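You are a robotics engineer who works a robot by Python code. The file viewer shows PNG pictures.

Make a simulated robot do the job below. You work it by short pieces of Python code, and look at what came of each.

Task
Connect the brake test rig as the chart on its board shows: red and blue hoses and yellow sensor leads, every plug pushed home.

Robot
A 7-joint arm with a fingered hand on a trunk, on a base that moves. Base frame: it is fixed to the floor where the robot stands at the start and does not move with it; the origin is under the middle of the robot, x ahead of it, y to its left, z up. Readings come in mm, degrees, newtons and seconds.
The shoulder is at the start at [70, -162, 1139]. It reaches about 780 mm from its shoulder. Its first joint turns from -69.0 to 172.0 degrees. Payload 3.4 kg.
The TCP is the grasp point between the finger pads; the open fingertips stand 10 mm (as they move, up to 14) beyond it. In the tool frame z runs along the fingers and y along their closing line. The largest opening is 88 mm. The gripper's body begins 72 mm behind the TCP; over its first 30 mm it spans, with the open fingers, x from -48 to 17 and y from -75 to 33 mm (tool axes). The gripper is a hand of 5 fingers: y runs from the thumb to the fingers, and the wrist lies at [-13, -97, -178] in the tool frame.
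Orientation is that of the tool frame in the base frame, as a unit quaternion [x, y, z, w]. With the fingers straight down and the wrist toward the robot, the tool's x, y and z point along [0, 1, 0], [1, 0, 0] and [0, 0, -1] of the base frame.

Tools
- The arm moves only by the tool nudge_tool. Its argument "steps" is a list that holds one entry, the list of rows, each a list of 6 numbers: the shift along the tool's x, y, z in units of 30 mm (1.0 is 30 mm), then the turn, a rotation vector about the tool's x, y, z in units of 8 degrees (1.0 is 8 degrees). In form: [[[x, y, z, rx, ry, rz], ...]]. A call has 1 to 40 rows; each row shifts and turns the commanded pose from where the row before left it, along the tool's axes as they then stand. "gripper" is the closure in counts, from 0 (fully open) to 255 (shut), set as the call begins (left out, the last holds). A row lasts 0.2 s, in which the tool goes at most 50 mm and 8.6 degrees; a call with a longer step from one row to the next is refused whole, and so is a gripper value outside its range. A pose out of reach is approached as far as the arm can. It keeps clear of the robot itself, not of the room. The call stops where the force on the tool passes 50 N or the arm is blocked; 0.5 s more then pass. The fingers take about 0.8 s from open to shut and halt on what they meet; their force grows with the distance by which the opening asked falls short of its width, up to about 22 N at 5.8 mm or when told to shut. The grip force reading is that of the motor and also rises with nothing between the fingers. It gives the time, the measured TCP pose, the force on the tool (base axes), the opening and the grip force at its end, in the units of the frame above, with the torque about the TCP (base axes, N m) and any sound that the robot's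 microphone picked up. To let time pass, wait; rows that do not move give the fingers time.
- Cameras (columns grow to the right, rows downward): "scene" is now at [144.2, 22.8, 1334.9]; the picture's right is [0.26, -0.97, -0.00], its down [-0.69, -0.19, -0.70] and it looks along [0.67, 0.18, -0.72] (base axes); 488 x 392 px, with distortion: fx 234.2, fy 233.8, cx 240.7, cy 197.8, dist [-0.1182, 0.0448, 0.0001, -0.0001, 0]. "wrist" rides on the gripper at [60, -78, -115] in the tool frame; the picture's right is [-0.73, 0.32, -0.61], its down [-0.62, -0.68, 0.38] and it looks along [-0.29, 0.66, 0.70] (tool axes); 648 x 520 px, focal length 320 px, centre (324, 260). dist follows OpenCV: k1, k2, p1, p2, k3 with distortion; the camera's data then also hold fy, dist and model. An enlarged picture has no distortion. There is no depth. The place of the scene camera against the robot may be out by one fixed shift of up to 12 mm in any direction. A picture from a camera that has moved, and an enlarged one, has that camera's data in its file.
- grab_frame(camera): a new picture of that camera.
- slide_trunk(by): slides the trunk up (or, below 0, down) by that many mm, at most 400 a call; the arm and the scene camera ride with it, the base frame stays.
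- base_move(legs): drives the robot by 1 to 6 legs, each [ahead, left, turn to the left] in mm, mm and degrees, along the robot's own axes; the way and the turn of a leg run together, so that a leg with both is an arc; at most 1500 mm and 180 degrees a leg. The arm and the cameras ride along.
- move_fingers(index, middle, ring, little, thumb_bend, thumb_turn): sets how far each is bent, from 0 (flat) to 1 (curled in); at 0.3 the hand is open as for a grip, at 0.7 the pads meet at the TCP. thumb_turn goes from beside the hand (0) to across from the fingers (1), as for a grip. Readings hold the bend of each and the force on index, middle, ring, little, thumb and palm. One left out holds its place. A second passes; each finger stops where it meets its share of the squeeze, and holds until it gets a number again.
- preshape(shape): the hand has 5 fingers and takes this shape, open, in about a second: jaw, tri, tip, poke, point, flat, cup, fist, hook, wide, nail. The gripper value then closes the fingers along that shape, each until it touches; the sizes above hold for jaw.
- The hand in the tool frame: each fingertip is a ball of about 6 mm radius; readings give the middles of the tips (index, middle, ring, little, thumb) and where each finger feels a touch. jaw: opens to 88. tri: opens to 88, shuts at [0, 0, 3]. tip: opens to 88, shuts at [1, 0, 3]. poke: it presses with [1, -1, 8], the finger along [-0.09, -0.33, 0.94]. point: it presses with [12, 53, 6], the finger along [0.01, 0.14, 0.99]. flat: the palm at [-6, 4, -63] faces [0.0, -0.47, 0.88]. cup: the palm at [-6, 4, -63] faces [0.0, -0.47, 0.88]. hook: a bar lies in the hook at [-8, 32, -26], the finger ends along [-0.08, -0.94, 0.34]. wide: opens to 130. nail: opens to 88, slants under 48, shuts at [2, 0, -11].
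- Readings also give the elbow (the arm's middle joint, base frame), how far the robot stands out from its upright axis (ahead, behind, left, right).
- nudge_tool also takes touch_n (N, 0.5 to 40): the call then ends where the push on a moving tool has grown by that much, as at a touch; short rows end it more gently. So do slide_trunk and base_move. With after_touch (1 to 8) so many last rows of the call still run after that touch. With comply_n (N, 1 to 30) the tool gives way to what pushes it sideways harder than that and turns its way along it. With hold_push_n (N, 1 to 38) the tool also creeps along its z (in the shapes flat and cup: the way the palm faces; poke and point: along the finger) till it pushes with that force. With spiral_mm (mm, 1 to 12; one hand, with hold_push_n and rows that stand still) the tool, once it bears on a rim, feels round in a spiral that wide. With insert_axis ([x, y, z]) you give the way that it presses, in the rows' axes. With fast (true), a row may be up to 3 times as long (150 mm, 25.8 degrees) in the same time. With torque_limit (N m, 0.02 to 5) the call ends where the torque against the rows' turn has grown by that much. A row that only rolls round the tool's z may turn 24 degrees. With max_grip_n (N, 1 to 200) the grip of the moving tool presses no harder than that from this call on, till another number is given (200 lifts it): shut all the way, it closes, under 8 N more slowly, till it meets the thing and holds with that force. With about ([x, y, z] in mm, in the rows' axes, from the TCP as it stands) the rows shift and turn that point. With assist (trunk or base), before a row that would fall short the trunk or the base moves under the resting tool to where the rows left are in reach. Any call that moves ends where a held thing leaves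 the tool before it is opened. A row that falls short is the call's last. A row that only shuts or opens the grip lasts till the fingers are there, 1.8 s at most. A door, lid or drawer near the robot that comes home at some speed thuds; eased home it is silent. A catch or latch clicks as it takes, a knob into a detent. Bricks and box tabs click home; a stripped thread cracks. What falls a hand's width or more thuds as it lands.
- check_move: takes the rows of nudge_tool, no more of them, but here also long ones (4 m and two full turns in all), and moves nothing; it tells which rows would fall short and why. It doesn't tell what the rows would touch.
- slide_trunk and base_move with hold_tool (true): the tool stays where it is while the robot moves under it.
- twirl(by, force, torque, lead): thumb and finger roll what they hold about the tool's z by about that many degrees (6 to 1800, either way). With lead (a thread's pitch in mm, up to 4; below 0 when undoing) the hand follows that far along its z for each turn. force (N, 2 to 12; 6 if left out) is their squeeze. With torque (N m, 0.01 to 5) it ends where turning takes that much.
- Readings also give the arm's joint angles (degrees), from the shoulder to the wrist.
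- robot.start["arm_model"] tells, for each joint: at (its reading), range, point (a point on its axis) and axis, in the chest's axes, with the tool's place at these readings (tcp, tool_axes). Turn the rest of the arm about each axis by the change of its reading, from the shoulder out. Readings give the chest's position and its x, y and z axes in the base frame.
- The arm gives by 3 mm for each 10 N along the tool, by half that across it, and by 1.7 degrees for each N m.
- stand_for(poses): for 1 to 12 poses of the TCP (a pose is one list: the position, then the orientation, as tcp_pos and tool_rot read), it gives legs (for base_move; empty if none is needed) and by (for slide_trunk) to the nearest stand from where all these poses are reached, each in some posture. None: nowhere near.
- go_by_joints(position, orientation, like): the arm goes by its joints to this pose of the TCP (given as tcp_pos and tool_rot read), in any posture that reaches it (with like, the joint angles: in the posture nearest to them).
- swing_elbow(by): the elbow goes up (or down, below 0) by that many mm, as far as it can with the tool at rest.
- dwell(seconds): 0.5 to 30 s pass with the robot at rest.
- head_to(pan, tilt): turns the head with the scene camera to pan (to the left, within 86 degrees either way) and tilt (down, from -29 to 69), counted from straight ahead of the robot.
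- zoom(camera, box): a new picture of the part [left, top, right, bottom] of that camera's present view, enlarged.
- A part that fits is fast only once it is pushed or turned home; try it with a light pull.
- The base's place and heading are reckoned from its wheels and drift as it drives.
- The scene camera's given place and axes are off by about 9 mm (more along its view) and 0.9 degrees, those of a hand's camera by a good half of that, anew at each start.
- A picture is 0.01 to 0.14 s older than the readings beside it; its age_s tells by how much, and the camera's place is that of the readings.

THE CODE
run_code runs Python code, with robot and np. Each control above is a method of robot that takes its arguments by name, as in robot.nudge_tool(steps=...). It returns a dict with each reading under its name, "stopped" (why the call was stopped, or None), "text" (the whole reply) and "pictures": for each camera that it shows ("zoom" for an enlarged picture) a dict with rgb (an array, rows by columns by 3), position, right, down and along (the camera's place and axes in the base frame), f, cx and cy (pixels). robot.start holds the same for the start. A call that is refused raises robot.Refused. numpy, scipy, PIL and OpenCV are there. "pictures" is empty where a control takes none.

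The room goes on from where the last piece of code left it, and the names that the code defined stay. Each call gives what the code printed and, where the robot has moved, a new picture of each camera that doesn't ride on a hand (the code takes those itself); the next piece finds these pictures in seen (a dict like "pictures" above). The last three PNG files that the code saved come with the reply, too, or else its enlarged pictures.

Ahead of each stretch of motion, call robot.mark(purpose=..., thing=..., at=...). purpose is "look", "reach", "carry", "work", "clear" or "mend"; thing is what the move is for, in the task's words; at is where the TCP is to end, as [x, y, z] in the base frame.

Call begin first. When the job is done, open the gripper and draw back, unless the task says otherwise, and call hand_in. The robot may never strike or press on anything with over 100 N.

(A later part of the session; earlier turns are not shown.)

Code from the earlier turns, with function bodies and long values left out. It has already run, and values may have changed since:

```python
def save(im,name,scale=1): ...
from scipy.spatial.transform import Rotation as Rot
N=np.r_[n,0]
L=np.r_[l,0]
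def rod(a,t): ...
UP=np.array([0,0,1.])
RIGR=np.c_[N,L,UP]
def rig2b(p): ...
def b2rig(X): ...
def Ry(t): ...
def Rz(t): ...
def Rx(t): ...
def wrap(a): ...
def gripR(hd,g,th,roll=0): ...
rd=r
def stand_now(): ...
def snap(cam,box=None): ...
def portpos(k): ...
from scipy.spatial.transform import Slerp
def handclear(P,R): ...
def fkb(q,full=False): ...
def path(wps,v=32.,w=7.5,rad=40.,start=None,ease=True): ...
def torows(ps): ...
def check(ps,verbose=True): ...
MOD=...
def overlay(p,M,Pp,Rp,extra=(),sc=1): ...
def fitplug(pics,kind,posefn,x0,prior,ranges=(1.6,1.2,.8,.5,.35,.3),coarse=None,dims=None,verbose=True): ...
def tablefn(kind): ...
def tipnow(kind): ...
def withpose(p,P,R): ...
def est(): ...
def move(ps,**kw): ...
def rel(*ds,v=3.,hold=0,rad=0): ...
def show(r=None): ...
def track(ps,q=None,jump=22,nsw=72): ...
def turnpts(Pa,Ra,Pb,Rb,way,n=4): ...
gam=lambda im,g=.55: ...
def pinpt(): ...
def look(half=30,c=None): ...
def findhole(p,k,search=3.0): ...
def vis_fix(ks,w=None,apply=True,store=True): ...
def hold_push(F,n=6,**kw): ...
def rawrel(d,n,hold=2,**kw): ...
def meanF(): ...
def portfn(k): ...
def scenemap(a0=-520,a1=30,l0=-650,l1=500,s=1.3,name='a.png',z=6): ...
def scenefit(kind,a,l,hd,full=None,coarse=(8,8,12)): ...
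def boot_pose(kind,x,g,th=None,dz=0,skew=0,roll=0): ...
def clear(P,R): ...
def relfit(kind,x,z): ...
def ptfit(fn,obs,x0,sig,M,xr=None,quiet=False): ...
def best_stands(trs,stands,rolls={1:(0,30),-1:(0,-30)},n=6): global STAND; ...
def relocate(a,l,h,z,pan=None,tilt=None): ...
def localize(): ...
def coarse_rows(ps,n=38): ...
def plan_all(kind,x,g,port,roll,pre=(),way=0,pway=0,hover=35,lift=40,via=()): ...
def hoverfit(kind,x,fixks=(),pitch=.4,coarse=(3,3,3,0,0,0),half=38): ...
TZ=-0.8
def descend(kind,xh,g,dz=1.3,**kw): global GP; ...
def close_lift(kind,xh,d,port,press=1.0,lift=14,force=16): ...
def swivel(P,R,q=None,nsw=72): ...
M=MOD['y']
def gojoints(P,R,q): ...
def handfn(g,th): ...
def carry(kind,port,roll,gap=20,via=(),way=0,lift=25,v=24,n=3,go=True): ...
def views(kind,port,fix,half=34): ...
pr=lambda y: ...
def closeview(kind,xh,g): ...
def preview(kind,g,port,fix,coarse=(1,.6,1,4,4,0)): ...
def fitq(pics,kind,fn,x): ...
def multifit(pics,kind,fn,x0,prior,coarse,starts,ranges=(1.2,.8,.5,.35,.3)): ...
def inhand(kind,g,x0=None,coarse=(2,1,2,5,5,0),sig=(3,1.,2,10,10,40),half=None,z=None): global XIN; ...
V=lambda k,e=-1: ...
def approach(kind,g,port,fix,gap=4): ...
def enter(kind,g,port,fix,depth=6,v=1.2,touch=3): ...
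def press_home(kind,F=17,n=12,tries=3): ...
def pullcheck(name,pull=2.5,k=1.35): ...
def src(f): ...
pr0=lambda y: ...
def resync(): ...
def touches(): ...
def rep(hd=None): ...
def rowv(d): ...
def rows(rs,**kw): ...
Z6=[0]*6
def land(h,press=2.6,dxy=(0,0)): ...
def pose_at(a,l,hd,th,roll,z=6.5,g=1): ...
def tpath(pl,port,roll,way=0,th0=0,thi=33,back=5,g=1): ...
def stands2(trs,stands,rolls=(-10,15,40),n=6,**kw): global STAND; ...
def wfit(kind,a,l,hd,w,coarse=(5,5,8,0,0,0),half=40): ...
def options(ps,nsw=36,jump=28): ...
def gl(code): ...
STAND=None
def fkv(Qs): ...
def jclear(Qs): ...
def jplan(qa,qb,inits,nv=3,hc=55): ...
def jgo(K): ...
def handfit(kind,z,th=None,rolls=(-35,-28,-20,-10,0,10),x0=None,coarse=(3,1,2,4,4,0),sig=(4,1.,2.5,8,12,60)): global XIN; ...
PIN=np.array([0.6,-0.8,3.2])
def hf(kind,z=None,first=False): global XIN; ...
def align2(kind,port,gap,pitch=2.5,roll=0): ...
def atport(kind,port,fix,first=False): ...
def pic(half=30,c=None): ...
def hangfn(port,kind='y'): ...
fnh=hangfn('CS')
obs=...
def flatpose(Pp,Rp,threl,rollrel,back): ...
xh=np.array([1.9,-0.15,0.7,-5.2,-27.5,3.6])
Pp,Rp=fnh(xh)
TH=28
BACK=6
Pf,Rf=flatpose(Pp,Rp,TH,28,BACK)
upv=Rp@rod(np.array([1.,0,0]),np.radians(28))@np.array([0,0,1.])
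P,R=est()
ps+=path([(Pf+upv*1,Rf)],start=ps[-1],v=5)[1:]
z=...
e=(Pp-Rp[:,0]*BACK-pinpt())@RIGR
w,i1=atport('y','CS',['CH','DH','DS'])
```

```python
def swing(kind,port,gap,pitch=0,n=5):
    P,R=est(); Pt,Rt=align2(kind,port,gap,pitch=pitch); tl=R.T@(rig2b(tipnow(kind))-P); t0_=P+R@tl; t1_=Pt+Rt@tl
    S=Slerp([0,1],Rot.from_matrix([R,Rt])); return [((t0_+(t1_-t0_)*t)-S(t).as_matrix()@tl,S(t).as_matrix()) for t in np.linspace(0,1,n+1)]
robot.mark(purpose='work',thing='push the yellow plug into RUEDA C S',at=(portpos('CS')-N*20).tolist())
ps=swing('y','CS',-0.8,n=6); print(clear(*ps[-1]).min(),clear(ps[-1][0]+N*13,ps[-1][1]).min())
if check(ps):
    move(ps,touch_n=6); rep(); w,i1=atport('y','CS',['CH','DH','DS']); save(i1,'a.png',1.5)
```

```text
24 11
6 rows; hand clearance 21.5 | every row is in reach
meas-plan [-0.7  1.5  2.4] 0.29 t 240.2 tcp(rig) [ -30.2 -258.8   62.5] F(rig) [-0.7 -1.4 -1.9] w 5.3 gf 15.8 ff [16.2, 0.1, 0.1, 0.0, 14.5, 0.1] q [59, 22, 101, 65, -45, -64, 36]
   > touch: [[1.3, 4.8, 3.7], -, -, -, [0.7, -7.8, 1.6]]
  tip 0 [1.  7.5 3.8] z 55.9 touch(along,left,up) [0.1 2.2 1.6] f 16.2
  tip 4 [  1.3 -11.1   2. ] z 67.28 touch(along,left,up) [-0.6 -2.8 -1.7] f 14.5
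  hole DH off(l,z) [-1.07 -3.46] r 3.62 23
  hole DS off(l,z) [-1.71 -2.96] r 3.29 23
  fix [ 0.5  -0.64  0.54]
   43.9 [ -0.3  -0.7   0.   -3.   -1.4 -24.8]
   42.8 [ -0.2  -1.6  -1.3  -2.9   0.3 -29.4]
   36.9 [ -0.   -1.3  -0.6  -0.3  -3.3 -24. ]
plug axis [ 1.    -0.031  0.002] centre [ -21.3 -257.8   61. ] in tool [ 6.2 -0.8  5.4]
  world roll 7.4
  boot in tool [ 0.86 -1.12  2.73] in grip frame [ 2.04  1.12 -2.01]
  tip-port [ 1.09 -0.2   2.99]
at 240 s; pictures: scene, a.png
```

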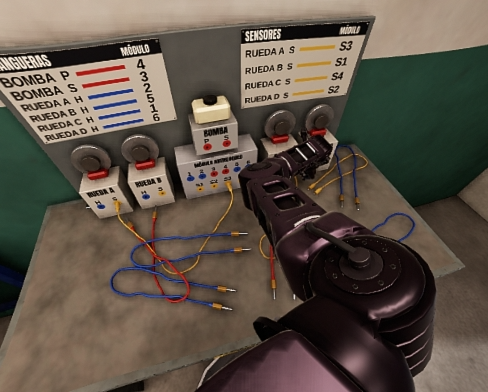

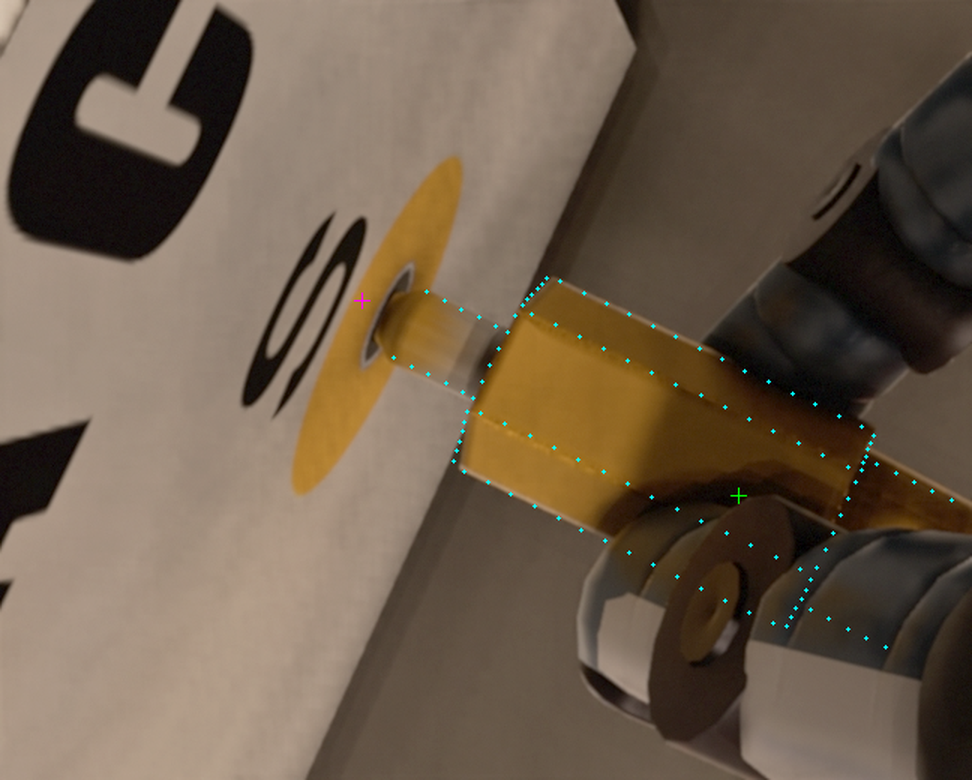

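```python
rows([rowv((0.3,-0.5,-1.1))]*2+[Z6]*2)
r=hold_push(17,n=12); rep(); save(pic(),'a.png',1.5)
```

```text
t 241.0 tcp(rig) [ -28.2 -260.2   59.6] F(rig) [ 0.3 -0.8 -1. ] w 5.2 gf 15.7 ff [15.6, 0.0, 0.1, 0.0, 14.9, 0.1] q [59, 23, 101, 64, -45, -64, 36]
   mean F(rig) [-0.9 -0.4 -0.4]
   > touch: [[0.5, 4.6, 3.9], -, -, -, [-0.3, -7.4, 2.4]]
meas-plan [ 7.7 -2.  -0.2] 0.35 t 243.6 tcp(rig) [ -20.2 -262.4   60. ] F(rig) [-16.2  -0.6  -2.4] w 4.9 gf 15.7 ff [15.1, 0.0, 0.1, 0.0, 15.2, 0.0] q [59, 25, 100, 59, -46, -62, 39]
   mean F(rig) [-10.7  -1.5  -2.1]
   > touch: [[0.3, 4.5, 3.7], -, -, -, [-2.4, -7.2, 1.9]]
  tip 0 [1.3 7.8 4.1] z 53.89 touch(along,left,up) [-1.2  2.8  1.7] f 15.1
  tip 4 [ -2.9 -11.5   2.3] z 63.8 touch(along,left,up) [ 0.4 -3.9 -1.8] f 15.2
at 244 s; pictures: scene, a.png
```

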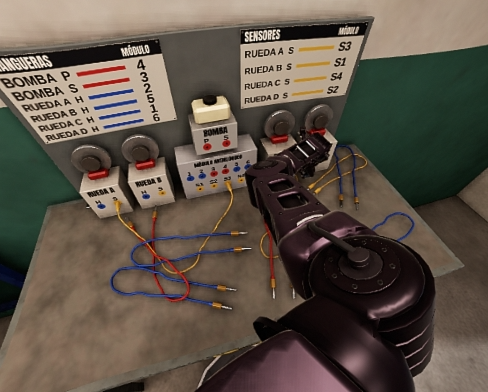

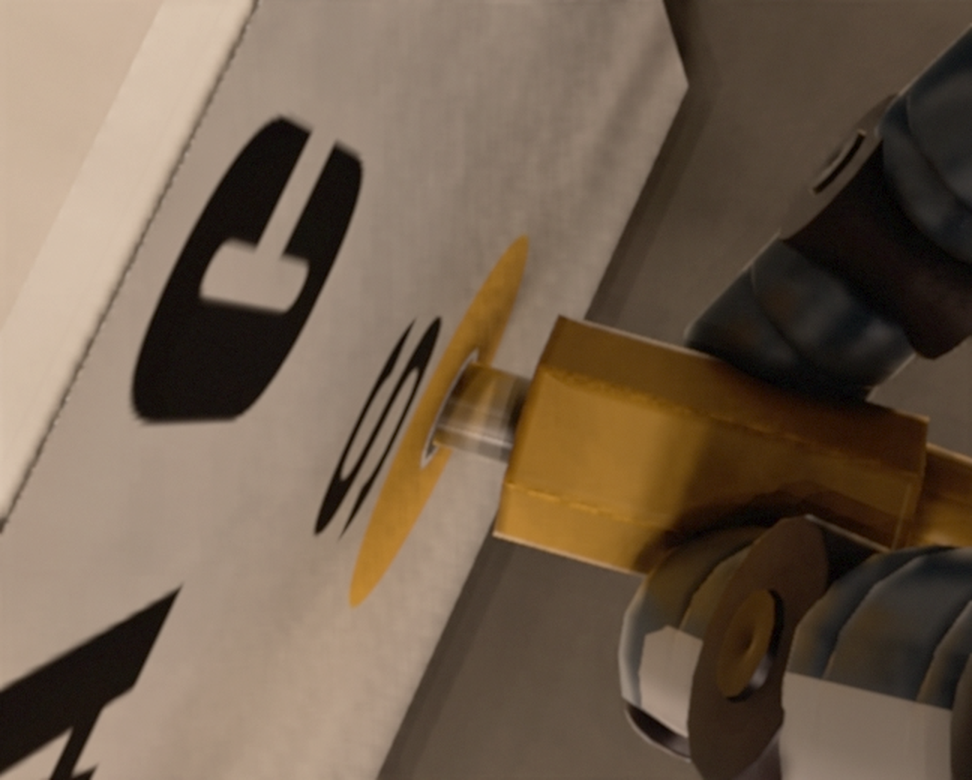

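```python
P,R=est(); ax=(R.T@N).tolist()
r=rows([[0,-1.3/30,0,0,0,0]]*3+[Z6]*4,hold_push_n=17,insert_axis=ax); rep(); save(pic(),'a.png',1.5)
```

```text
t 245.2 tcp(rig) [ -18.7 -259.    62.2] F(rig) [-14.3  -1.6  -4.1] w 4.9 gf 16.1 ff [17.8, 0.0, 0.0, 0.1, 13.4, 0.0] q [59, 24, 100, 59, -47, -62, 40]
   mean F(rig) [-13.5  -1.5  -4.4]
   > touch: [[1.0, 4.8, 3.3], -, -, -, [-0.2, -6.6, 1.7]]
   > heard: snap
  tip 0 [1.3 7.8 4.1] z 55.89 touch(along,left,up) [-0.7  2.2  2.1] f 17.8
  tip 4 [  0.2 -11.    2.2] z 66.86 touch(along,left,up) [-0.5 -3.9 -2.1] f 13.4
at 245 s; pictures: scene, a.png
```

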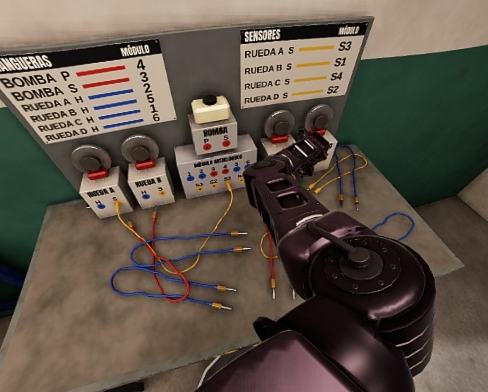

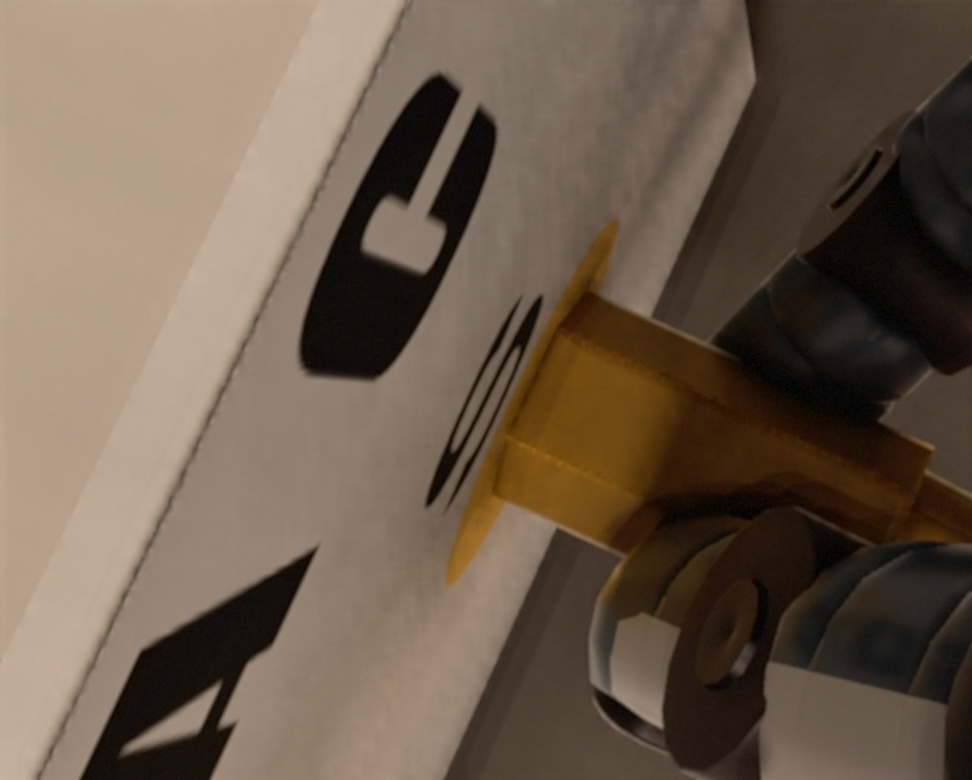

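```python
robot.mark(purpose='work',thing='light pull on the plug in RUEDA C S',at=(est()[0]-N*3).tolist())
rows([rowv((-12.5/4,-.3,-.6))]*4+[Z6]*2); i1=pic(); print(meanF())
save(i1,'a.png')
```

```text
t 246.7 tcp(rig) [ -19.7 -257.6   59.1] F(rig) [ 1.4 -1.6  1.7] w 4.9 gf 16.0 ff [14.6, 0.0, 0.0, 0.0, 14.5, 0.1] q [59, 23, 100, 62, -45, -63, 38]
   mean F(rig) [ 1.2 -0.9  0.5]
   > touch: [[1.5, 4.8, 4.0], -, -, -, [2.8, -5.9, 1.6]]
[ 1.204 -0.917  0.47 ]
at 247 s; pictures: scene, a.png
```

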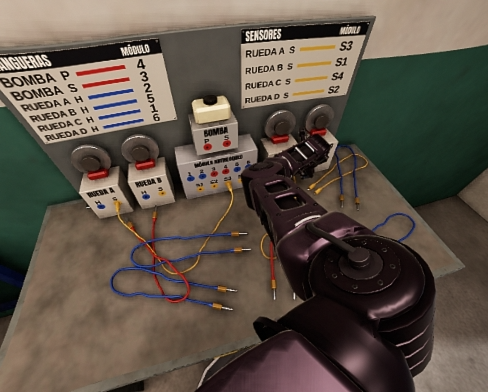

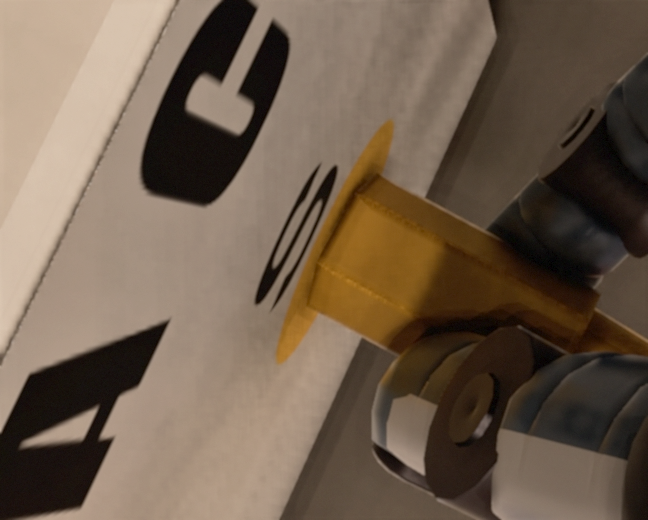

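```python
rows([rowv((-1.6,0,0))]+[Z6]*2); print(meanF())
P,R=est(); robot.mark(purpose='clear',thing='plug in RUEDA C S',at=(P+RIGR@np.array([-80,0,90.])).tolist())
ps=[(P,R),(P+N*1.5,R),(P+N*1.5,R)]+path([(P-R[:,2]*25,R),(P+RIGR@np.array([-90,0,95.]),R)],start=(P+N*1.5,R),v=28,rad=15)[1:]
if check(ps): move(ps,gripper=183)
TH=45; BACK=17
trs=[((-295,-373,-91),'S4',(1,)),((-100,-335,115),'S2',(1,)),((-73.6,-323,116),'DS',(1,))]
GRID=[(a_,l_,h_,z_) for a_ in (-680,-760) for l_ in range(-375,376,75) for h_ in (0,15,30,45,60,75,90) for z_ in (260,340,420,500)]
RL={1:(-15,10,35),-1:(0,-30)}
OUT=[best_stands([t],GRID,rolls=RL,n=4) for t in trs]
def combo(outs,n=5):
    D=[{st:(m,row) for m,st,row in o} for o in outs]; res_=sorted(D[0],key=lambda st:-min(d[st][0] for d in D))
    for st in res_[:n]: print(st,[(round(d[st][0]),d[st][1][0][1],None if d[st][1][0][0][1] is None else d[st][1][0][0][1][0].round().astype(int).tolist()) for d in D])
combo(OUT); print(); combo(OUT[1:])
```

```text
t 247.4 tcp(rig) [ -22.  -256.7   59.6] F(rig) [ 5.7 -0.4  1.6] w 4.9 gf 16.1 ff [14.2, 0.1, 0.0, 0.0, 14.8, 0.1] q [59, 23, 100, 63, -45, -63, 37]
   mean F(rig) [ 4.8 -1.5  1.4]
   > touch: [[1.5, 4.5, 4.1], -, -, -, [2.9, -7.8, 2.1]]
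[ 4.806 -1.524  1.42 ]
9 rows; hand clearance 15.6 | every row is in reach
meas-plan [-3.4  0.7  1.2] 0.14 t 249.7 tcp(rig) [-115.6 -256.2  155.6] F(rig) [-0.2  0.5  0.2] w 25.8 gf 0.1 ff [0.0, 0.0, 0.1, 0.1, 0.0, 0.0] q [87, 20, 110, 100, -58, -68, 4]
(-760, -75, 75, 260) 31 [(31, (1, 10, 0), [118, 67, 108, 89, -2, 50, -1])]
(-680, 225, 45, 260) 30 [(30, (1, 35, 0), [114, 75, 115, 62, -19, 47, -9])]
(-760, 0, 60, 260) 30 [(30, (1, 10, 0), [118, 61, 117, 85, -16, 51, 6])]
(-760, 0, 75, 260) 30 [(30, (1, 10, 0), [129, 79, 94, 77, -4, 51, -6])]
(-680, -375, 90, 420) 15 [(15, (1, 35, 0), [-45, 25, 74, 51, 114, -63, -36])]
(-680, -300, 75, 420) 14 [(14, (1, 35, 0), [-48, 38, 52, 49, 134, -60, -45])]
(-680, -300, 75, 260) 12 [(12, (1, 35, 0), [58, 124, -131, 80, -137, -54, -78])]
(-680, -300, 60, 420) 10 [(10, (1, 35, 0), [-37, 46, 35, 60, 129, -52, -37])]
(-760, -375, 60, 260) 26 [(26, (1, 35, 0), [-31, 101, -33, 59, -138, -49, -61])]
(-680, -300, 60, 340) 22 [(22, (1, 35, 0), [23, 96, -99, 69, -125, -53, -85])]
(-680, -375, 60, 500) 22 [(22, (1, 35, 0), [21, 57, -106, 24, -118, -58, -77])]
(-680, -225, 45, 260) 21 [(21, (1, 35, 0), [-24, 106, -45, 72, -136, -55, -74])]
(-680, -300, 75, 260) [(18, (1, -15, 0), [100, 23, 125, 118, 30, 55, -4]), (12, (1, 35, 0), [58, 124, -131, 80, -137, -54, -78]), (15, (1, 10, 0), [59, 120, -131, 73, -139, -56, -74])]
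(-680, -300, 75, 420) [(11, (1, 10, 0), [64, 17, 136, 94, 59, 67, -7]), (14, (1, 35, 0), [-48, 38, 52, 49, 134, -60, -45]), (16, (1, 10, 0), [-42, 45, 47, 37, 137, -64, -48])]
(-680, -375, 90, 260) [(24, (1, 35, 0), [139, 53, 123, 114, -13, 56, 43]), (9, (1, 35, 0), [69, 138, -136, 81, -144, -47, -73]), (12, (1, 35, 0), [71, 133, -135, 74, -146, -49, -68])]
(-760, -300, 60, 260) [(11, (1, 35, 0), [103, 15, 132, 96, 18, 70, 11]), (9, (1, 35, 0), [6, 101, -78, 60, -133, -58, -68]), (20, (1, 35, 0), [-2, 95, -63, 48, -144, -60, -58])]
(-680, -300, 60, 420) [(9, (1, 10, 0), [70, 1, 132, 92, 55, 68, 1]), (10, (1, 35, 0), [-37, 46, 35, 60, 129, -52, -37]), (15, (1, 10, 0), [-29, 51, 29, 50, 132, -55, -40])]

(-680, -375, 90, 420) [(15, (1, 35, 0), [-45, 25, 74, 51, 114, -63, -36]), (17, (1, -15, 0), [-46, 35, 64, 39, 128, -62, -43])]
(-680, -300, 75, 420) [(14, (1, 35, 0), [-48, 38, 52, 49, 134, -60, -45]), (16, (1, 10, 0), [-42, 45, 47, 37, 137, -64, -48])]
(-680, -300, 75, 260) [(12, (1, 35, 0), [58, 124, -131, 80, -137, -54, -78]), (15, (1, 10, 0), [59, 120, -131, 73, -139, -56, -74])]
(-680, -300, 60, 420) [(10, (1, 35, 0), [-37, 46, 35, 60, 129, -52, -37]), (15, (1, 10, 0), [-29, 51, 29, 50, 132, -55, -40])]
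(-680, -375, 90, 260) [(9, (1, 35, 0), [69, 138, -136, 81, -144, -47, -73]), (12, (1, 35, 0), [71, 133, -135, 74, -146, -49, -68])]
at 250 s; pictures: scene
```

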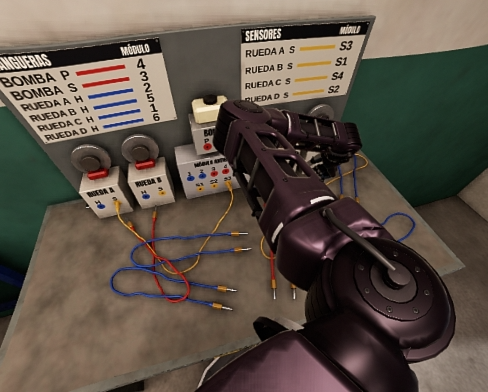

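```python
for m,st,row in OUT[0][:60]:
    if st[0]==-680 and abs(st[1]-76)<160: print(st,round(m),row[0][1],row[0][0][1][[0,-1]].round().astype(int).tolist())
TH=30
OR=[best_stands([(t[0],t[1],(-1,))],GRID,rolls={-1:(10,-15,-35)},n=4) for t in trs]
combo(OR); print(); combo(OR[1:]); TH=45
```

```text
(-680, 225, 45, 260) 30 (1, 35, 0) [[114, 75, 115, 62, -19, 47, -9], [129, 45, 112, 96, -64, -36, -6]]
(-680, 150, 75, 260) 27 (1, -15, 0) [[107, 102, 100, 60, 14, 46, -29], [127, 60, 107, 106, 29, -39, -100]]
(-680, 225, 30, 260) 26 (1, 35, 0) [[70, 41, 109, 69, -133, -55, 137], [110, 22, 120, 96, -60, -44, 7]]
(-680, 75, 60, 420) 24 (1, 35, 0) [[-31, 83, -71, 66, 123, -51, -148], [-8, 99, -71, 95, 6, -31, -100]]
(-680, -75, 90, 500) 24 (1, 10, 0) [[-21, 59, -108, 50, -1, 49, 13], [19, 81, -112, 76, -134, 43, 65]]
(-680, 150, 45, 340) 24 (1, 10, 0) [[46, 42, 123, 72, -115, -57, 137], [69, 8, 108, 103, -31, -42, 20]]
(-680, 75, 60, 340) 24 (1, 10, 0) [[5, 98, -112, 82, 124, -48, -149], [-33, 116, -48, 107, 35, -48, -122]]
(-680, 150, 60, 260) 23 (1, 35, 0) [[127, 80, 94, 75, -7, 40, -13], [132, 51, 101, 103, -57, -41, -7]]
(-680, 225, 30, 340) 23 (1, 35, 0) [[55, 41, 117, 56, -129, -58, 147], [90, 20, 121, 90, -46, -50, 10]]
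(-680, 150, 30, 340) 23 (1, 35, 0) [[60, 26, 113, 76, -123, -56, 142], [90, 7, 121, 98, -42, -48, 15]]
(-680, 0, 75, 500) 23 (1, 35, 0) [[-36, 62, -62, 46, 127, -56, -149], [22, 85, -114, 81, 1, -32, -76]]
(-680, -75, 90, 260) 23 (1, -15, 0) [[138, 83, 76, 100, 13, 36, -18], [140, 56, 116, 108, -110, 48, 46]]
(-680, 150, 45, 260) 23 (1, -15, 0) [[130, 65, 113, 83, -38, 44, 11], [85, 4, 113, 109, 0, -18, -36]]
(-680, -75, 75, 340) 22 (1, 10, 0) [[8, 102, -113, 99, 127, -45, -135], [-35, 116, -44, 108, 52, -52, -123]]
(-680, 225, 45, 340) 22 (1, 35, 0) [[146, 92, 115, 48, -57, 59, 10], [93, 43, 122, 90, -48, -51, 3]]
(-680, -75, 75, 260) 21 (1, -15, 0) [[81, 56, 121, 109, -138, -41, 141], [74, 8, 106, 109, -93, -17, 72]]
(-680, 150, 30, 260) 21 (1, 35, 0) [[86, 31, 116, 86, 27, 44, -31], [102, 5, 115, 104, -54, -49, 18]]
(-680, 0, 60, 340) 20 (1, 10, 0) [[49, 35, 127, 95, -109, -58, 133], [77, 7, 115, 108, -37, -30, 25]]
(-680, 75, 45, 340) 20 (1, 35, 0) [[59, 32, 122, 88, -120, -52, 138], [86, 12, 118, 106, -38, -52, 19]]
(-680, -75, 75, 500) 20 (1, 35, 0) [[-22, 70, -76, 63, 127, -53, -136], [8, 85, -84, 84, 19, -39, -102]]
(-680, 0, 60, 260) 20 (1, -15, 0) [[102, 53, 116, 105, 11, 33, -15], [93, 5, 121, 111, 65, -8, -100]]
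(-680, 75, 75, 260) 20 (1, 35, 0) [[135, 88, 76, 82, 11, 38, -24], [132, 57, 91, 107, -54, -45, -1]]
(-680, 0, 75, 260) 20 (1, -15, 0) [[112, 75, 103, 97, 10, 34, -18], [75, 19, 111, 112, -43, -16, 18]]
(-680, 150, 0, 420) 40 [(40, (-1, -15, 0), [39, 82, -87, 96, 1, -38, 70])]
(-680, 150, 15, 500) 39 [(39, (-1, -35, 0), [-21, 25, 40, 80, 23, -34, -30])]
(-680, 225, 0, 420) 39 [(39, (-1, -35, 0), [14, 80, -57, 79, 9, -22, 56])]
(-680, 300, 15, 420) 36 [(36, (-1, -35, 0), [-22, 49, 46, 52, 62, -34, -60])]
(-680, -375, 45, 260) -50 [(-50, (-1, 10, 0), None)]
(-680, -375, 60, 260) -50 [(-50, (-1, 10, 0), None)]
(-680, -375, 60, 340) -50 [(-50, (-1, 10, 0), None)]
(-680, -375, 75, 260) -50 [(-50, (-1, 10, 0), None)]
(-680, -375, 60, 260) -50 [(-50, (-1, 10, 0), None)]
(-680, -375, 75, 260) -50 [(-50, (-1, 10, 0), None)]
(-680, -300, 60, 260) -50 [(-50, (-1, 10, 0), None)]
(-680, -375, 0, 260) -99 [(-99, (-1, 10, 0), None)]
(-680, 150, 0, 420) [(40, (-1, -15, 0), [39, 82, -87, 96, 1, -38, 70]), (-99, (-1, 10, 0), None), (-99, (-1, 10, 0), None)]
(-680, 150, 15, 500) [(39, (-1, -35, 0), [-21, 25, 40, 80, 23, -34, -30]), (-99, (-1, 10, 0), None), (-99, (-1, 10, 0), None)]
(-680, 225, 0, 420) [(39, (-1, -35, 0), [14, 80, -57, 79, 9, -22, 56]), (-99, (-1, 10, 0), None), (-99, (-1, 10, 0), None)]
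(-680, 300, 15, 420) [(36, (-1, -35, 0), [-22, 49, 46, 52, 62, -34, -60]), (-99, (-1, 10, 0), None), (-99, (-1, 10, 0), None)]
(-680, 225, 15, 500) [(35, (-1, -35, 0), [-15, 33, 46, 59, 44, -30, -55]), (-99, (-1, 10, 0), None), (-99, (-1, 10, 0), None)]

(-680, -375, 60, 260) [(-50, (-1, 10, 0), None), (-50, (-1, 10, 0), None)]
(-680, -375, 75, 260) [(-50, (-1, 10, 0), None), (-50, (-1, 10, 0), None)]
(-680, -300, 60, 260) [(-50, (-1, 10, 0), None), (-50, (-1, 10, 0), None)]
(-680, -375, 45, 260) [(-50, (-1, 10, 0), None), (-99, (-1, 10, 0), None)]
(-680, -375, 60, 340) [(-50, (-1, 10, 0), None), (-99, (-1, 10, 0), None)]
at 250 s; pictures: none, as the robot has not moved
```

```python
def fullpath(kind,x,port,roll,way=0,hover=70,g=1):
    x=np.r_[x[:3],TZ,0,0]; Pg,Rg=boot_pose(kind,x,g); Ri=RIGR@gripR(0,g,TH,roll); Pi=portpos(port)-N*(BACK+12)-Ri@PIN
    return path([(Pg,Rg),(Pg+UP*45,Rg)]+turnpts(Pg+UP*45,Rg,Pi-N*(MOD[kind]['pl']+40),Ri,way,3)+[(Pi,Ri)],start=(Pg+UP*hover,Rg),v=40,w=10,ease=False,rad=0)
def stage(pp,stand=None,wq=0.04,n=3):
    """choose a start posture for path pp at a stand; report the joint way from here"""
    global STAND
    qn=np.array(rd['joint angles']); sn=stand_now()
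    try:
        STAND=stand; Q,val=options(pp,nsw=72,jump=24); sc=np.minimum(val,24)-wq*np.abs(Q-qn).sum(1); idx=np.argsort(-sc)[:n]; res_=[]
        for i in idx:
            STAND=None; D=qn+(Q[i]-qn)*np.linspace(0,1,25)[:,None]; h,e,b,P=jclear(D); u=(P[-1]-P[0])/np.linalg.norm(P[-1]-P[0]); dev=np.linalg.norm(np.cross(P-P[0],u),axis=1).max()
            sw=[]
            if stand is not None:
                zz=max(sn[3],stand[3])
                for t in np.linspace(0,1,7):
                    STAND=tuple(np.array(sn[:3])+(np.array(stand[:3])-np.array(sn[:3]))*t)+(zz,); hh,ee,_,_=jclear(Q[i][None]); sw.append(min(hh[0],ee[0]))
            print(Q[i].round().astype(int),'margin',round(val[i]),'way: hand',h[2:].min().round(),'elbow',e.min().round(),'body',b.min().round(),'dev',dev.round(),'end',b2rig(P[-1]).round(),'sweep',None if not sw else round(min(sw))); res_.append(Q[i])
    finally: STAND=None
    return res_
x3b=np.array([-295,-373,-91,TZ,0,0.]); ST=(-680,150,45,340)
pp=fullpath('y',x3b,'S4',10); cand=stage(pp,ST); print(clear(*pp[-1]))
w=withpose(snap('wrist'),*est()); save(gam(w['rgb'],.7),'a.png')
```

```text
[  59   45  115   82 -120  -55  128] margin 24 way: hand 97.0 elbow 180.0 body 230.0 dev 66.0 end [-445. -516.  180.] sweep 159
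[  63   46  116   82 -125  -52  131] margin 24 way: hand 99.0 elbow 180.0 body 230.0 dev 64.0 end [-445. -516.  180.] sweep 158
[  55   44  114   82 -115  -58  126] margin 23 way: hand 95.0 elbow 180.0 body 230.0 dev 68.0 end [-445. -516.  180.] sweep 161
[125  99  65  53  51  52  33  51  64  29  41  40  46  34  41  33  39  54  49  57  53  86  82  89  84]
at 250 s; pictures: a.png
```

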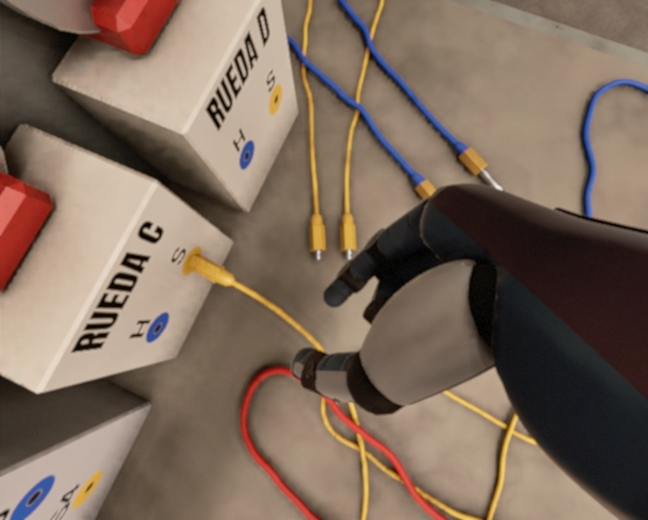

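```python
robot.mark(purpose='reach',thing='yellow sensor lead, plug for S4',at=boot_pose('y',x3b,1)[0].tolist())
gojoints(*fkb(cand[0]),cand[0])
relocate(*ST,pan=-62,tilt=42); show()
w=withpose(snap('wrist'),*est()); save(gam(w['rgb'],.7),'a.png')
```

```text
meas-plan [-0.4  0.1 -0.1] t 252.9 tcp(rig) [-444.8 -515.6  179.7] F(rig) [ 0.4  0.4 -0.6] w 25.7 gf 0.0 ff [0.0, 0.0, 0.0, 0.0, 0.0, 0.0] q [56, 43, 114, 83, -116, -57, 126]
t 254.8 tcp(rig) [-296.  -359.   178.8] F(rig) [-0.1 -1.   0.2] w 25.7 gf 0.0 ff [0.0, 0.1, 0.0, 0.0, 0.0, 0.1] q [56, 43, 114, 83, -116, -57, 126]
[('BH', 0.5, -0.4), ('AH', 0.8, -0.6), ('BS', 0.5, -0.3)]
[('6', 0.6, -0.1), ('5', 0.7, -0.1), ('2', 0.5, -0.2), ('1', 0.6, -0.2), ('S', 0.7, -0.2), ('P', 0.6, -0.2), ('4', 0.7, -0.1), ('3', 0.7, -0.1), ('S1', 0.5, -0.2)]
[]
rig [715.995 212.475 880.58   15.927] +- [1.164 1.276 0.76  0.1  ] sc 0.0014 cost 41.6 527
 ES [ -6.958   2.841 -23.862  -0.662  -0.053   0.359   0.001] [ 2.211 -0.587  1.372] 
 EW [-2.669 -0.9    7.684 -0.054 -0.159 -0.083  0.   ] +- [0.323 0.335 0.517 0.056 0.052 0.039 0.001]
stand [-682.3  154.2   44.9  341. ]
t 257.8 tcp(rig) [-296.9 -358.3   77.2] F(rig) [-0.5  0.1  0.2] w 25.7 gf 0.1 ff [0.0, 0.1, 0.0, 0.0, 0.1, 0.0] q [56, 43, 114, 83, -116, -57, 126]
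at 258 s; pictures: scene, z.png, a.png
```

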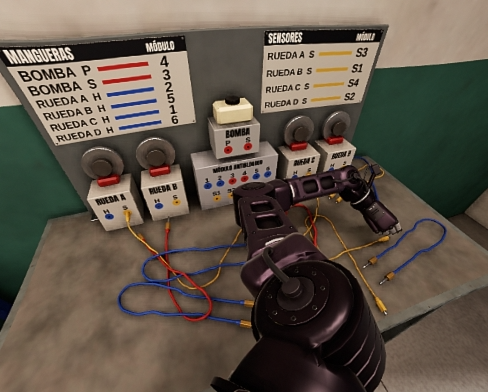

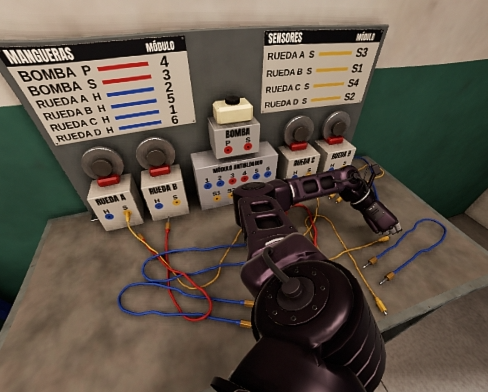

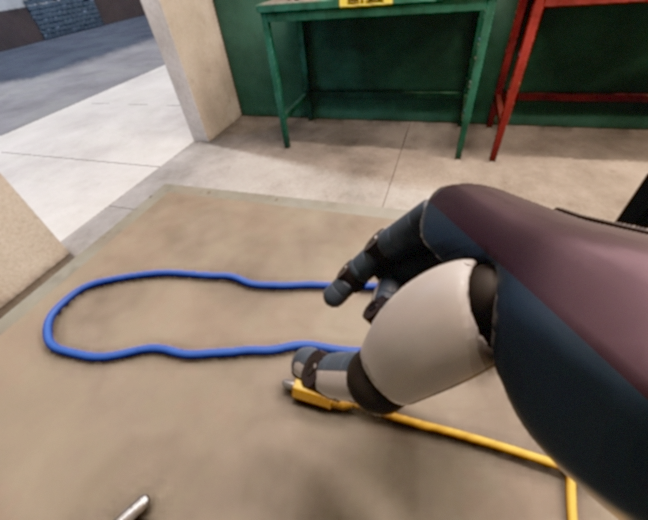

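```python
TH=43; BACK=17.5
x,i1=wfit('y',*x3b[:3],w,coarse=(6,6,6,0,0,0))
def hover(kind,x,h=13,roll=-1,via=(),grip=195,v=20):
    Pg,Rg=boot_pose(kind,x,1,roll=roll); ps=path(list(via)+[(Pg+UP*(h+18),Rg),(Pg+UP*h,Rg)],start=est(),v=v,rad=15)
    if not check(ps+[(Pg,Rg)]): return None
    move(ps,gripper=grip); return cv(kind,x)
def cv(kind,x):
    w,p0=look(34 if kind=='y' else 46,pinpt()+tablefn(kind)(x)[1][:,0]*(16 if kind=='y' else 26)-UP*(b2rig(pinpt())[2]-6)*.7)
    Pp,Rp=tablefn(kind)(x); fn=lambda y:(Pp+RIGR@y[:3],Rp@Rz(np.radians(y[3]))@Ry(np.radians(y[4]))@Rx(np.radians(y[5])))
    y=multifit([p0],kind,fn,np.zeros(6),lambda y:np.array(y)/np.array([2,2,.6,4,.7,2]),(3,3,1.5,4,0,0),[(0,0,0,0,0,0),(.7,0,0,2,0,0),(-.7,0,0,-2,0,0)]); Pp,Rp=fn(y)
    h_=np.degrees(np.arctan2(Rp[:,0]@L,Rp[:,0]@N)); B=Pp-Rp[:,0]*BACK; d=(B-pinpt())@(RIGR@Rz(np.radians(h_))); ax=est()[1]@gripR(0,1,TH).T[:,0]; dy=wrap(h_-np.degrees(np.arctan2(ax@L,ax@N)))
    print('boot - pinch (along,left,up)',d.round(2),'yaw',round(dy,1))
    save(np.hstack([gam(w['rgb'],.8),gam(overlay(p0,MOD[kind],Pp,Rp,extra=[pinpt(),B]),.7)]),'a.png'); c_=b2rig(Pp)
    return dict(d=d,dy=dy,hd=h_,B=B,x=np.array([c_[0],c_[1],h_,y[2]+x[3],0,0]))
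x[3:]=[TZ,0,0]; H=hover('y',x)
```

```text
49.8 [-294.44 -372.41  -90.52   -0.79   -2.77   -0.04]
   49.8 [-294.44 -372.41  -90.52   -0.79   -2.8    -0.04]
   48.8 [-294.44 -372.41  -90.53   -0.79   -2.78   -0.04]
5 rows; hand clearance 6.3 | every row is in reach
meas-plan [-0.5  1.2 -0.4] 0.2 t 259.1 tcp(rig) [-295.8 -350.7   19.5] F(rig) [-1.3 -0.7 -0.8] w 22.5 gf 0.0 ff [0.0, 0.1, 0.0, 0.0, 0.1, 0.1] q [49, 42, 121, 77, -115, -57, 132]
   81.8 [ 0.57  0.2  -0.36 -0.18 -0.16 -3.83]
   77.2 [ 0.8   0.21 -0.41  0.14  0.11  5.25]
   63.6 [ 1.03  0.54  0.33 -0.22  0.67  0.47]
boot - pinch (along,left,up) [  1.59   1.33 -13.02] yaw -0.2
at 259 s; pictures: scene, a.png
```

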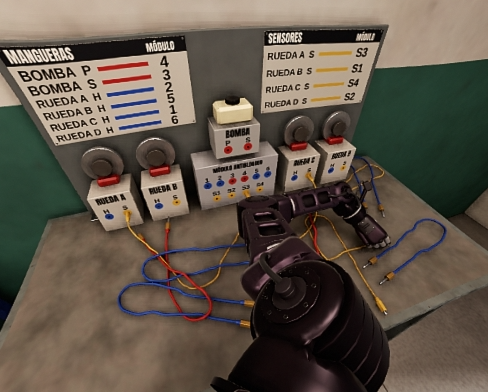

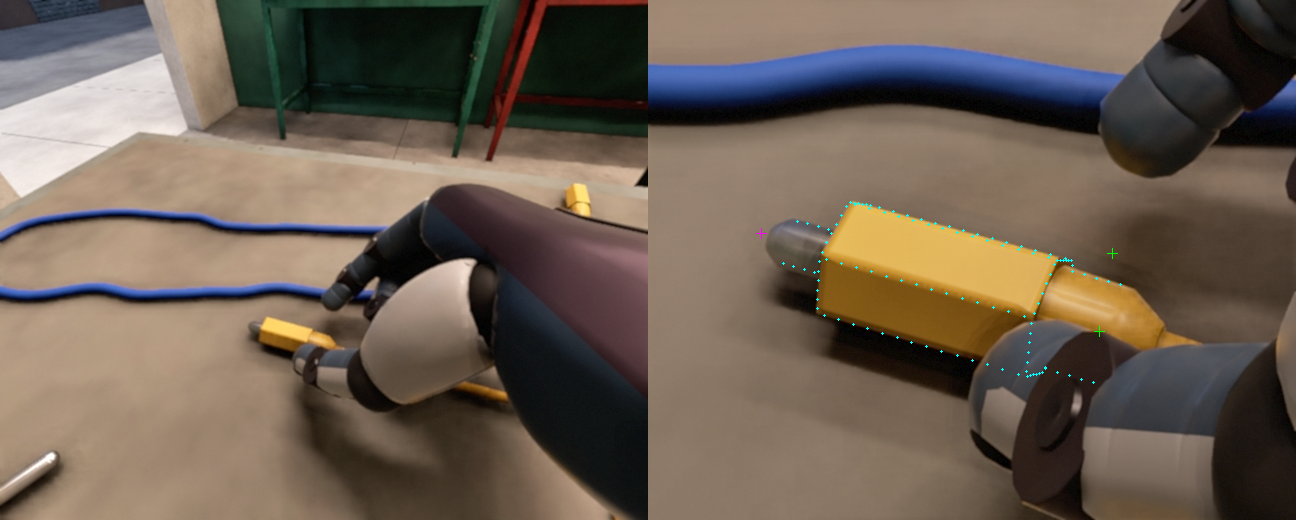

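```python
def land2(kind,H,press=4.6,fwd=-0.8,force=13):
    P,R=est(); pp_=pinpt(); D=Rz(np.radians(H['dy'] if abs(H['dy'])>1.5 else 0)); hv=RIGR@np.array([np.cos(np.radians(H['hd'])),np.sin(np.radians(H['hd'])),0])
    c0=(2.85 if kind=='y' else 2.35); Pn=H['B']+hv*fwd+UP*c0+D@(P-pp_)
    ps=[(P,R),((P+Pn)/2*np.array([0,0,1])+(P*.2+Pn*.8)*np.array([1,1,0])+UP*.5,D@R),(Pn+UP*1.5,D@R),(Pn-UP*press*.35,D@R),(Pn-UP*press,D@R),(Pn-UP*press,D@R),(Pn-UP*press,D@R)]
    move(ps,max_grip_n=force); rep(H['hd']); return cv(kind,H['x'])
H=land2('y',H)
```

```text
meas-plan [ 1.  -0.5  1.4] 0.29 t 260.8 tcp(rig) [-293.2 -351.7    6.2] F(rig) [-0.3  0.8  6.3] w 15.7 gf 1.5 ff [3.6, 0.0, 0.0, 0.1, 4.4, 0.1] q [48, 42, 123, 73, -116, -57, 135]
   mean F(rig) [0.2 0.7 6.9]
   > touch: [[-2.0, 8.5, 6.6], -, -, -, [-0.3, -9.7, 6.4]]
  tip 0 [1.6 9.3 1.4] z 7.4799999999999995 touch(along,left,up) [ 0.9  0.7 -6.3] f 3.6
  tip 4 [  3.3 -10.5   2.4] z 7.49 touch(along,left,up) [ 0.1 -0.9 -5.4] f 4.4
   77.1 [-0.62 -0.33 -0.98 -1.74 -0.18  3.54]
   64.4 [ 0.2   0.35  0.36 -2.36  0.89  0.03]
   63.4 [ 0.19  0.34  0.33 -2.33  0.87  0.06]
boot - pinch (along,left,up) [-0.55 -1.23 -2.87] yaw -2.0
at 261 s; pictures: scene, a.png
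```

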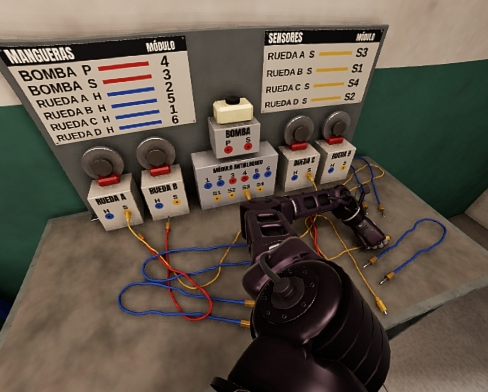

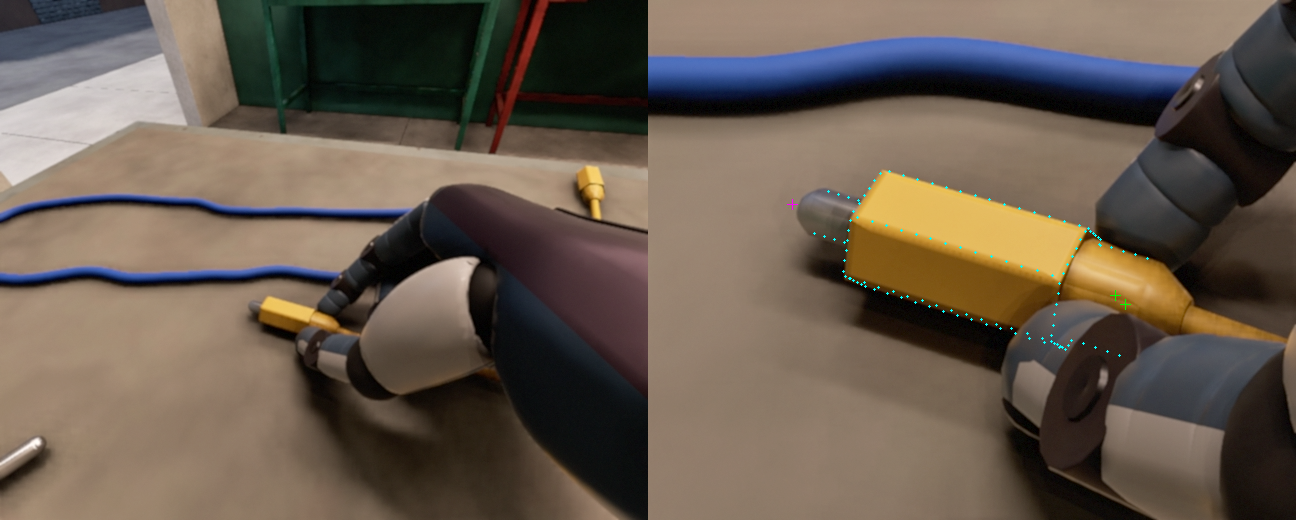

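```python
def grab(kind,port,force=13):
    rows([Z6]*3,gripper=255,max_grip_n=force); rep()
    robot.mark(purpose='carry',thing=('yellow plug' if kind=='y' else 'hose plug')+' to '+port,at=(portpos(port)-N*(MOD[kind]['pl']+42)).tolist())
    F=meanF()[2]; rows([rowv((0,0,F/1.9)),rowv((0,0,4)),rowv((0,0,7))]); rep()
    return hf(kind,first=True)
def carry2(kind,port,roll,gap=14,via=(),way=0,lift=35,v=24,w=7,n=3,go=True,back=22):
    Pt,Rt=align2(kind,port,gap,pitch=1.5)
    R0_=gripR(0,1,TH); cur=np.degrees(np.arctan2(-(Rt[:,1]@UP),-(Rt[:,1]@L))); Pt,Rt=align2(kind,port,gap,pitch=1.5,roll=roll-cur)
    P,R=est(); first=[(P+UP*lift,R)]+list(via)
    ps=path(first+turnpts(*first[-1],Pt-N*back+UP*8,Rt,way,n)+[(Pt,Rt)],v=v,w=w,start=est())
    ext=coarse_rows(ps,30)+[(Pt+N*(gap+MOD[kind]['pl']),Rt),(Pt+N*(gap+MOD[kind]['pl']+12),Rt)]
    t=robot.check_move(steps=[torows(ext)])['text'].split('fingertips at')[0].strip(); b,qs=track(ps+ext[-2:-1],jump=30)
    print(len(ps),'rows, clear',round(min(handclear(*p) for p in ps[3:]+ext[-2:-1])),'margin',round(b),t[:300])
    if go and t.startswith('every'): move(ps); rep(); return not rd.get('stopped')
    return False
i1=grab('y','S4')
if rd['finger forces'][0]>1.5 and carry2('y','S4',20):
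    w,i2=atport('y','S4',['S4','5','6','CH']); save(np.hstack([gam(w['rgb'],.8),i2]),'a.png')
else: save(i1,'a.png')
```

```text
t 262.0 tcp(rig) [-293.1 -351.9    6.2] F(rig) [-0.2  0.6  6.7] w 13.3 gf 12.1 ff [12.8, 0.0, 0.0, 0.0, 11.0, 0.0] q [48, 42, 123, 73, -116, -57, 135]
   mean F(rig) [0.1 0.4 6.7]
   > touch: [[-0.2, 5.7, 3.9], -, -, -, [1.7, -4.5, 3.4]]
  tip 0 [1.  8.4 2.6] z 6.27 touch(along,left,up) [ 2.7 -0.  -1.8] f 12.8
  tip 4 [ 2.2 -8.9  0.5] z 8.24 touch(along,left,up) [-4.5 -1.6 -2.4] f 11.0
t 263.1 tcp(rig) [-292.9 -353.    20.2] F(rig) [ 0.4  0.7 -0.1] w 9.8 gf 6.0 ff [3.1, 0.0, 0.0, 0.0, 3.1, 0.0] q [50, 42, 121, 76, -116, -57, 132]
   > touch: [[-0.6, 5.0, 4.4], -, -, -, [1.2, -5.3, 3.0]]
  tip 0 [1.5 8.5 3. ] z 19.98 touch(along,left,up) [ 3.5  0.6 -2.5] f 3.1
  tip 4 [  1.3 -10.    1.9] z 20.27 touch(along,left,up) [-4.7 -0.6 -0.8] f 3.1
   62.2 [ 0.4 -2.6 -4.9  4.1  0.4 -6.3]
   55.6 [ 0.6 -2.8 -5.5  4.6  0.3  3.3]
plug axis [ 0.062 -0.998 -0.014] centre [-294.2 -372.6   14.3] in tool [11.   0.6 18.3]
  world roll -7.5
  boot in tool [-1.64  1.82  6.27] in grip frame [ 3.08 -1.82 -5.71]
20 rows, clear 31 margin 26 every row is in reach
meas-plan [ 0.9 -1.2 -0.8] 0.35 t 267.9 tcp(rig) [-55.  -75.7  43.7] F(rig) [-0.4 -0.2  0. ] w 8.7 gf 6.7 ff [4.5, 0.0, 0.0, 0.0, 4.3, 0.1] q [70, 9, 106, 109, -39, -55, 28]
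   > touch: [[0.7, 5.4, 2.3], -, -, -, [1.2, -5.6, 2.9]]
  tip 0 [1.3 8.  3.3] z 40.73 touch(along,left,up) [-0.9  2.4  1.2] f 4.5
  tip 4 [ 2.4 -9.2  1.9] z 48.209999999999994 touch(along,left,up) [-0.5 -2.8 -2.7] f 4.3
  hole S4 off(l,z) [0.33 0.36] r 3.24 46
  hole 5 off(l,z) [0.19 0.36] r 3.73 45
  hole 6 off(l,z) [0.15 0.39] r 3.71 46
  hole CH off(l,z) [0.08 0.09] r 3.66 40
  fix [ 0.01 -0.22 -0.32]
   68.9 [-0.5 -0.9 -3.2 -1.2  4.2 -5.2]
   52.6 [-1.   0.  -2.  -1.4  4.9  1.4]
plug axis [ 0.992 -0.059 -0.115] centre [-35.9 -77.1  38.1] in tool [11.2  0.6 17.4]
  world roll 14.5
  boot in tool [-0.69  0.28  4.57] in grip frame [ 2.61 -0.28 -3.82]
  tip-port [-13.73  -3.3   -2.45]
at 268 s; pictures: scene, a.png
```

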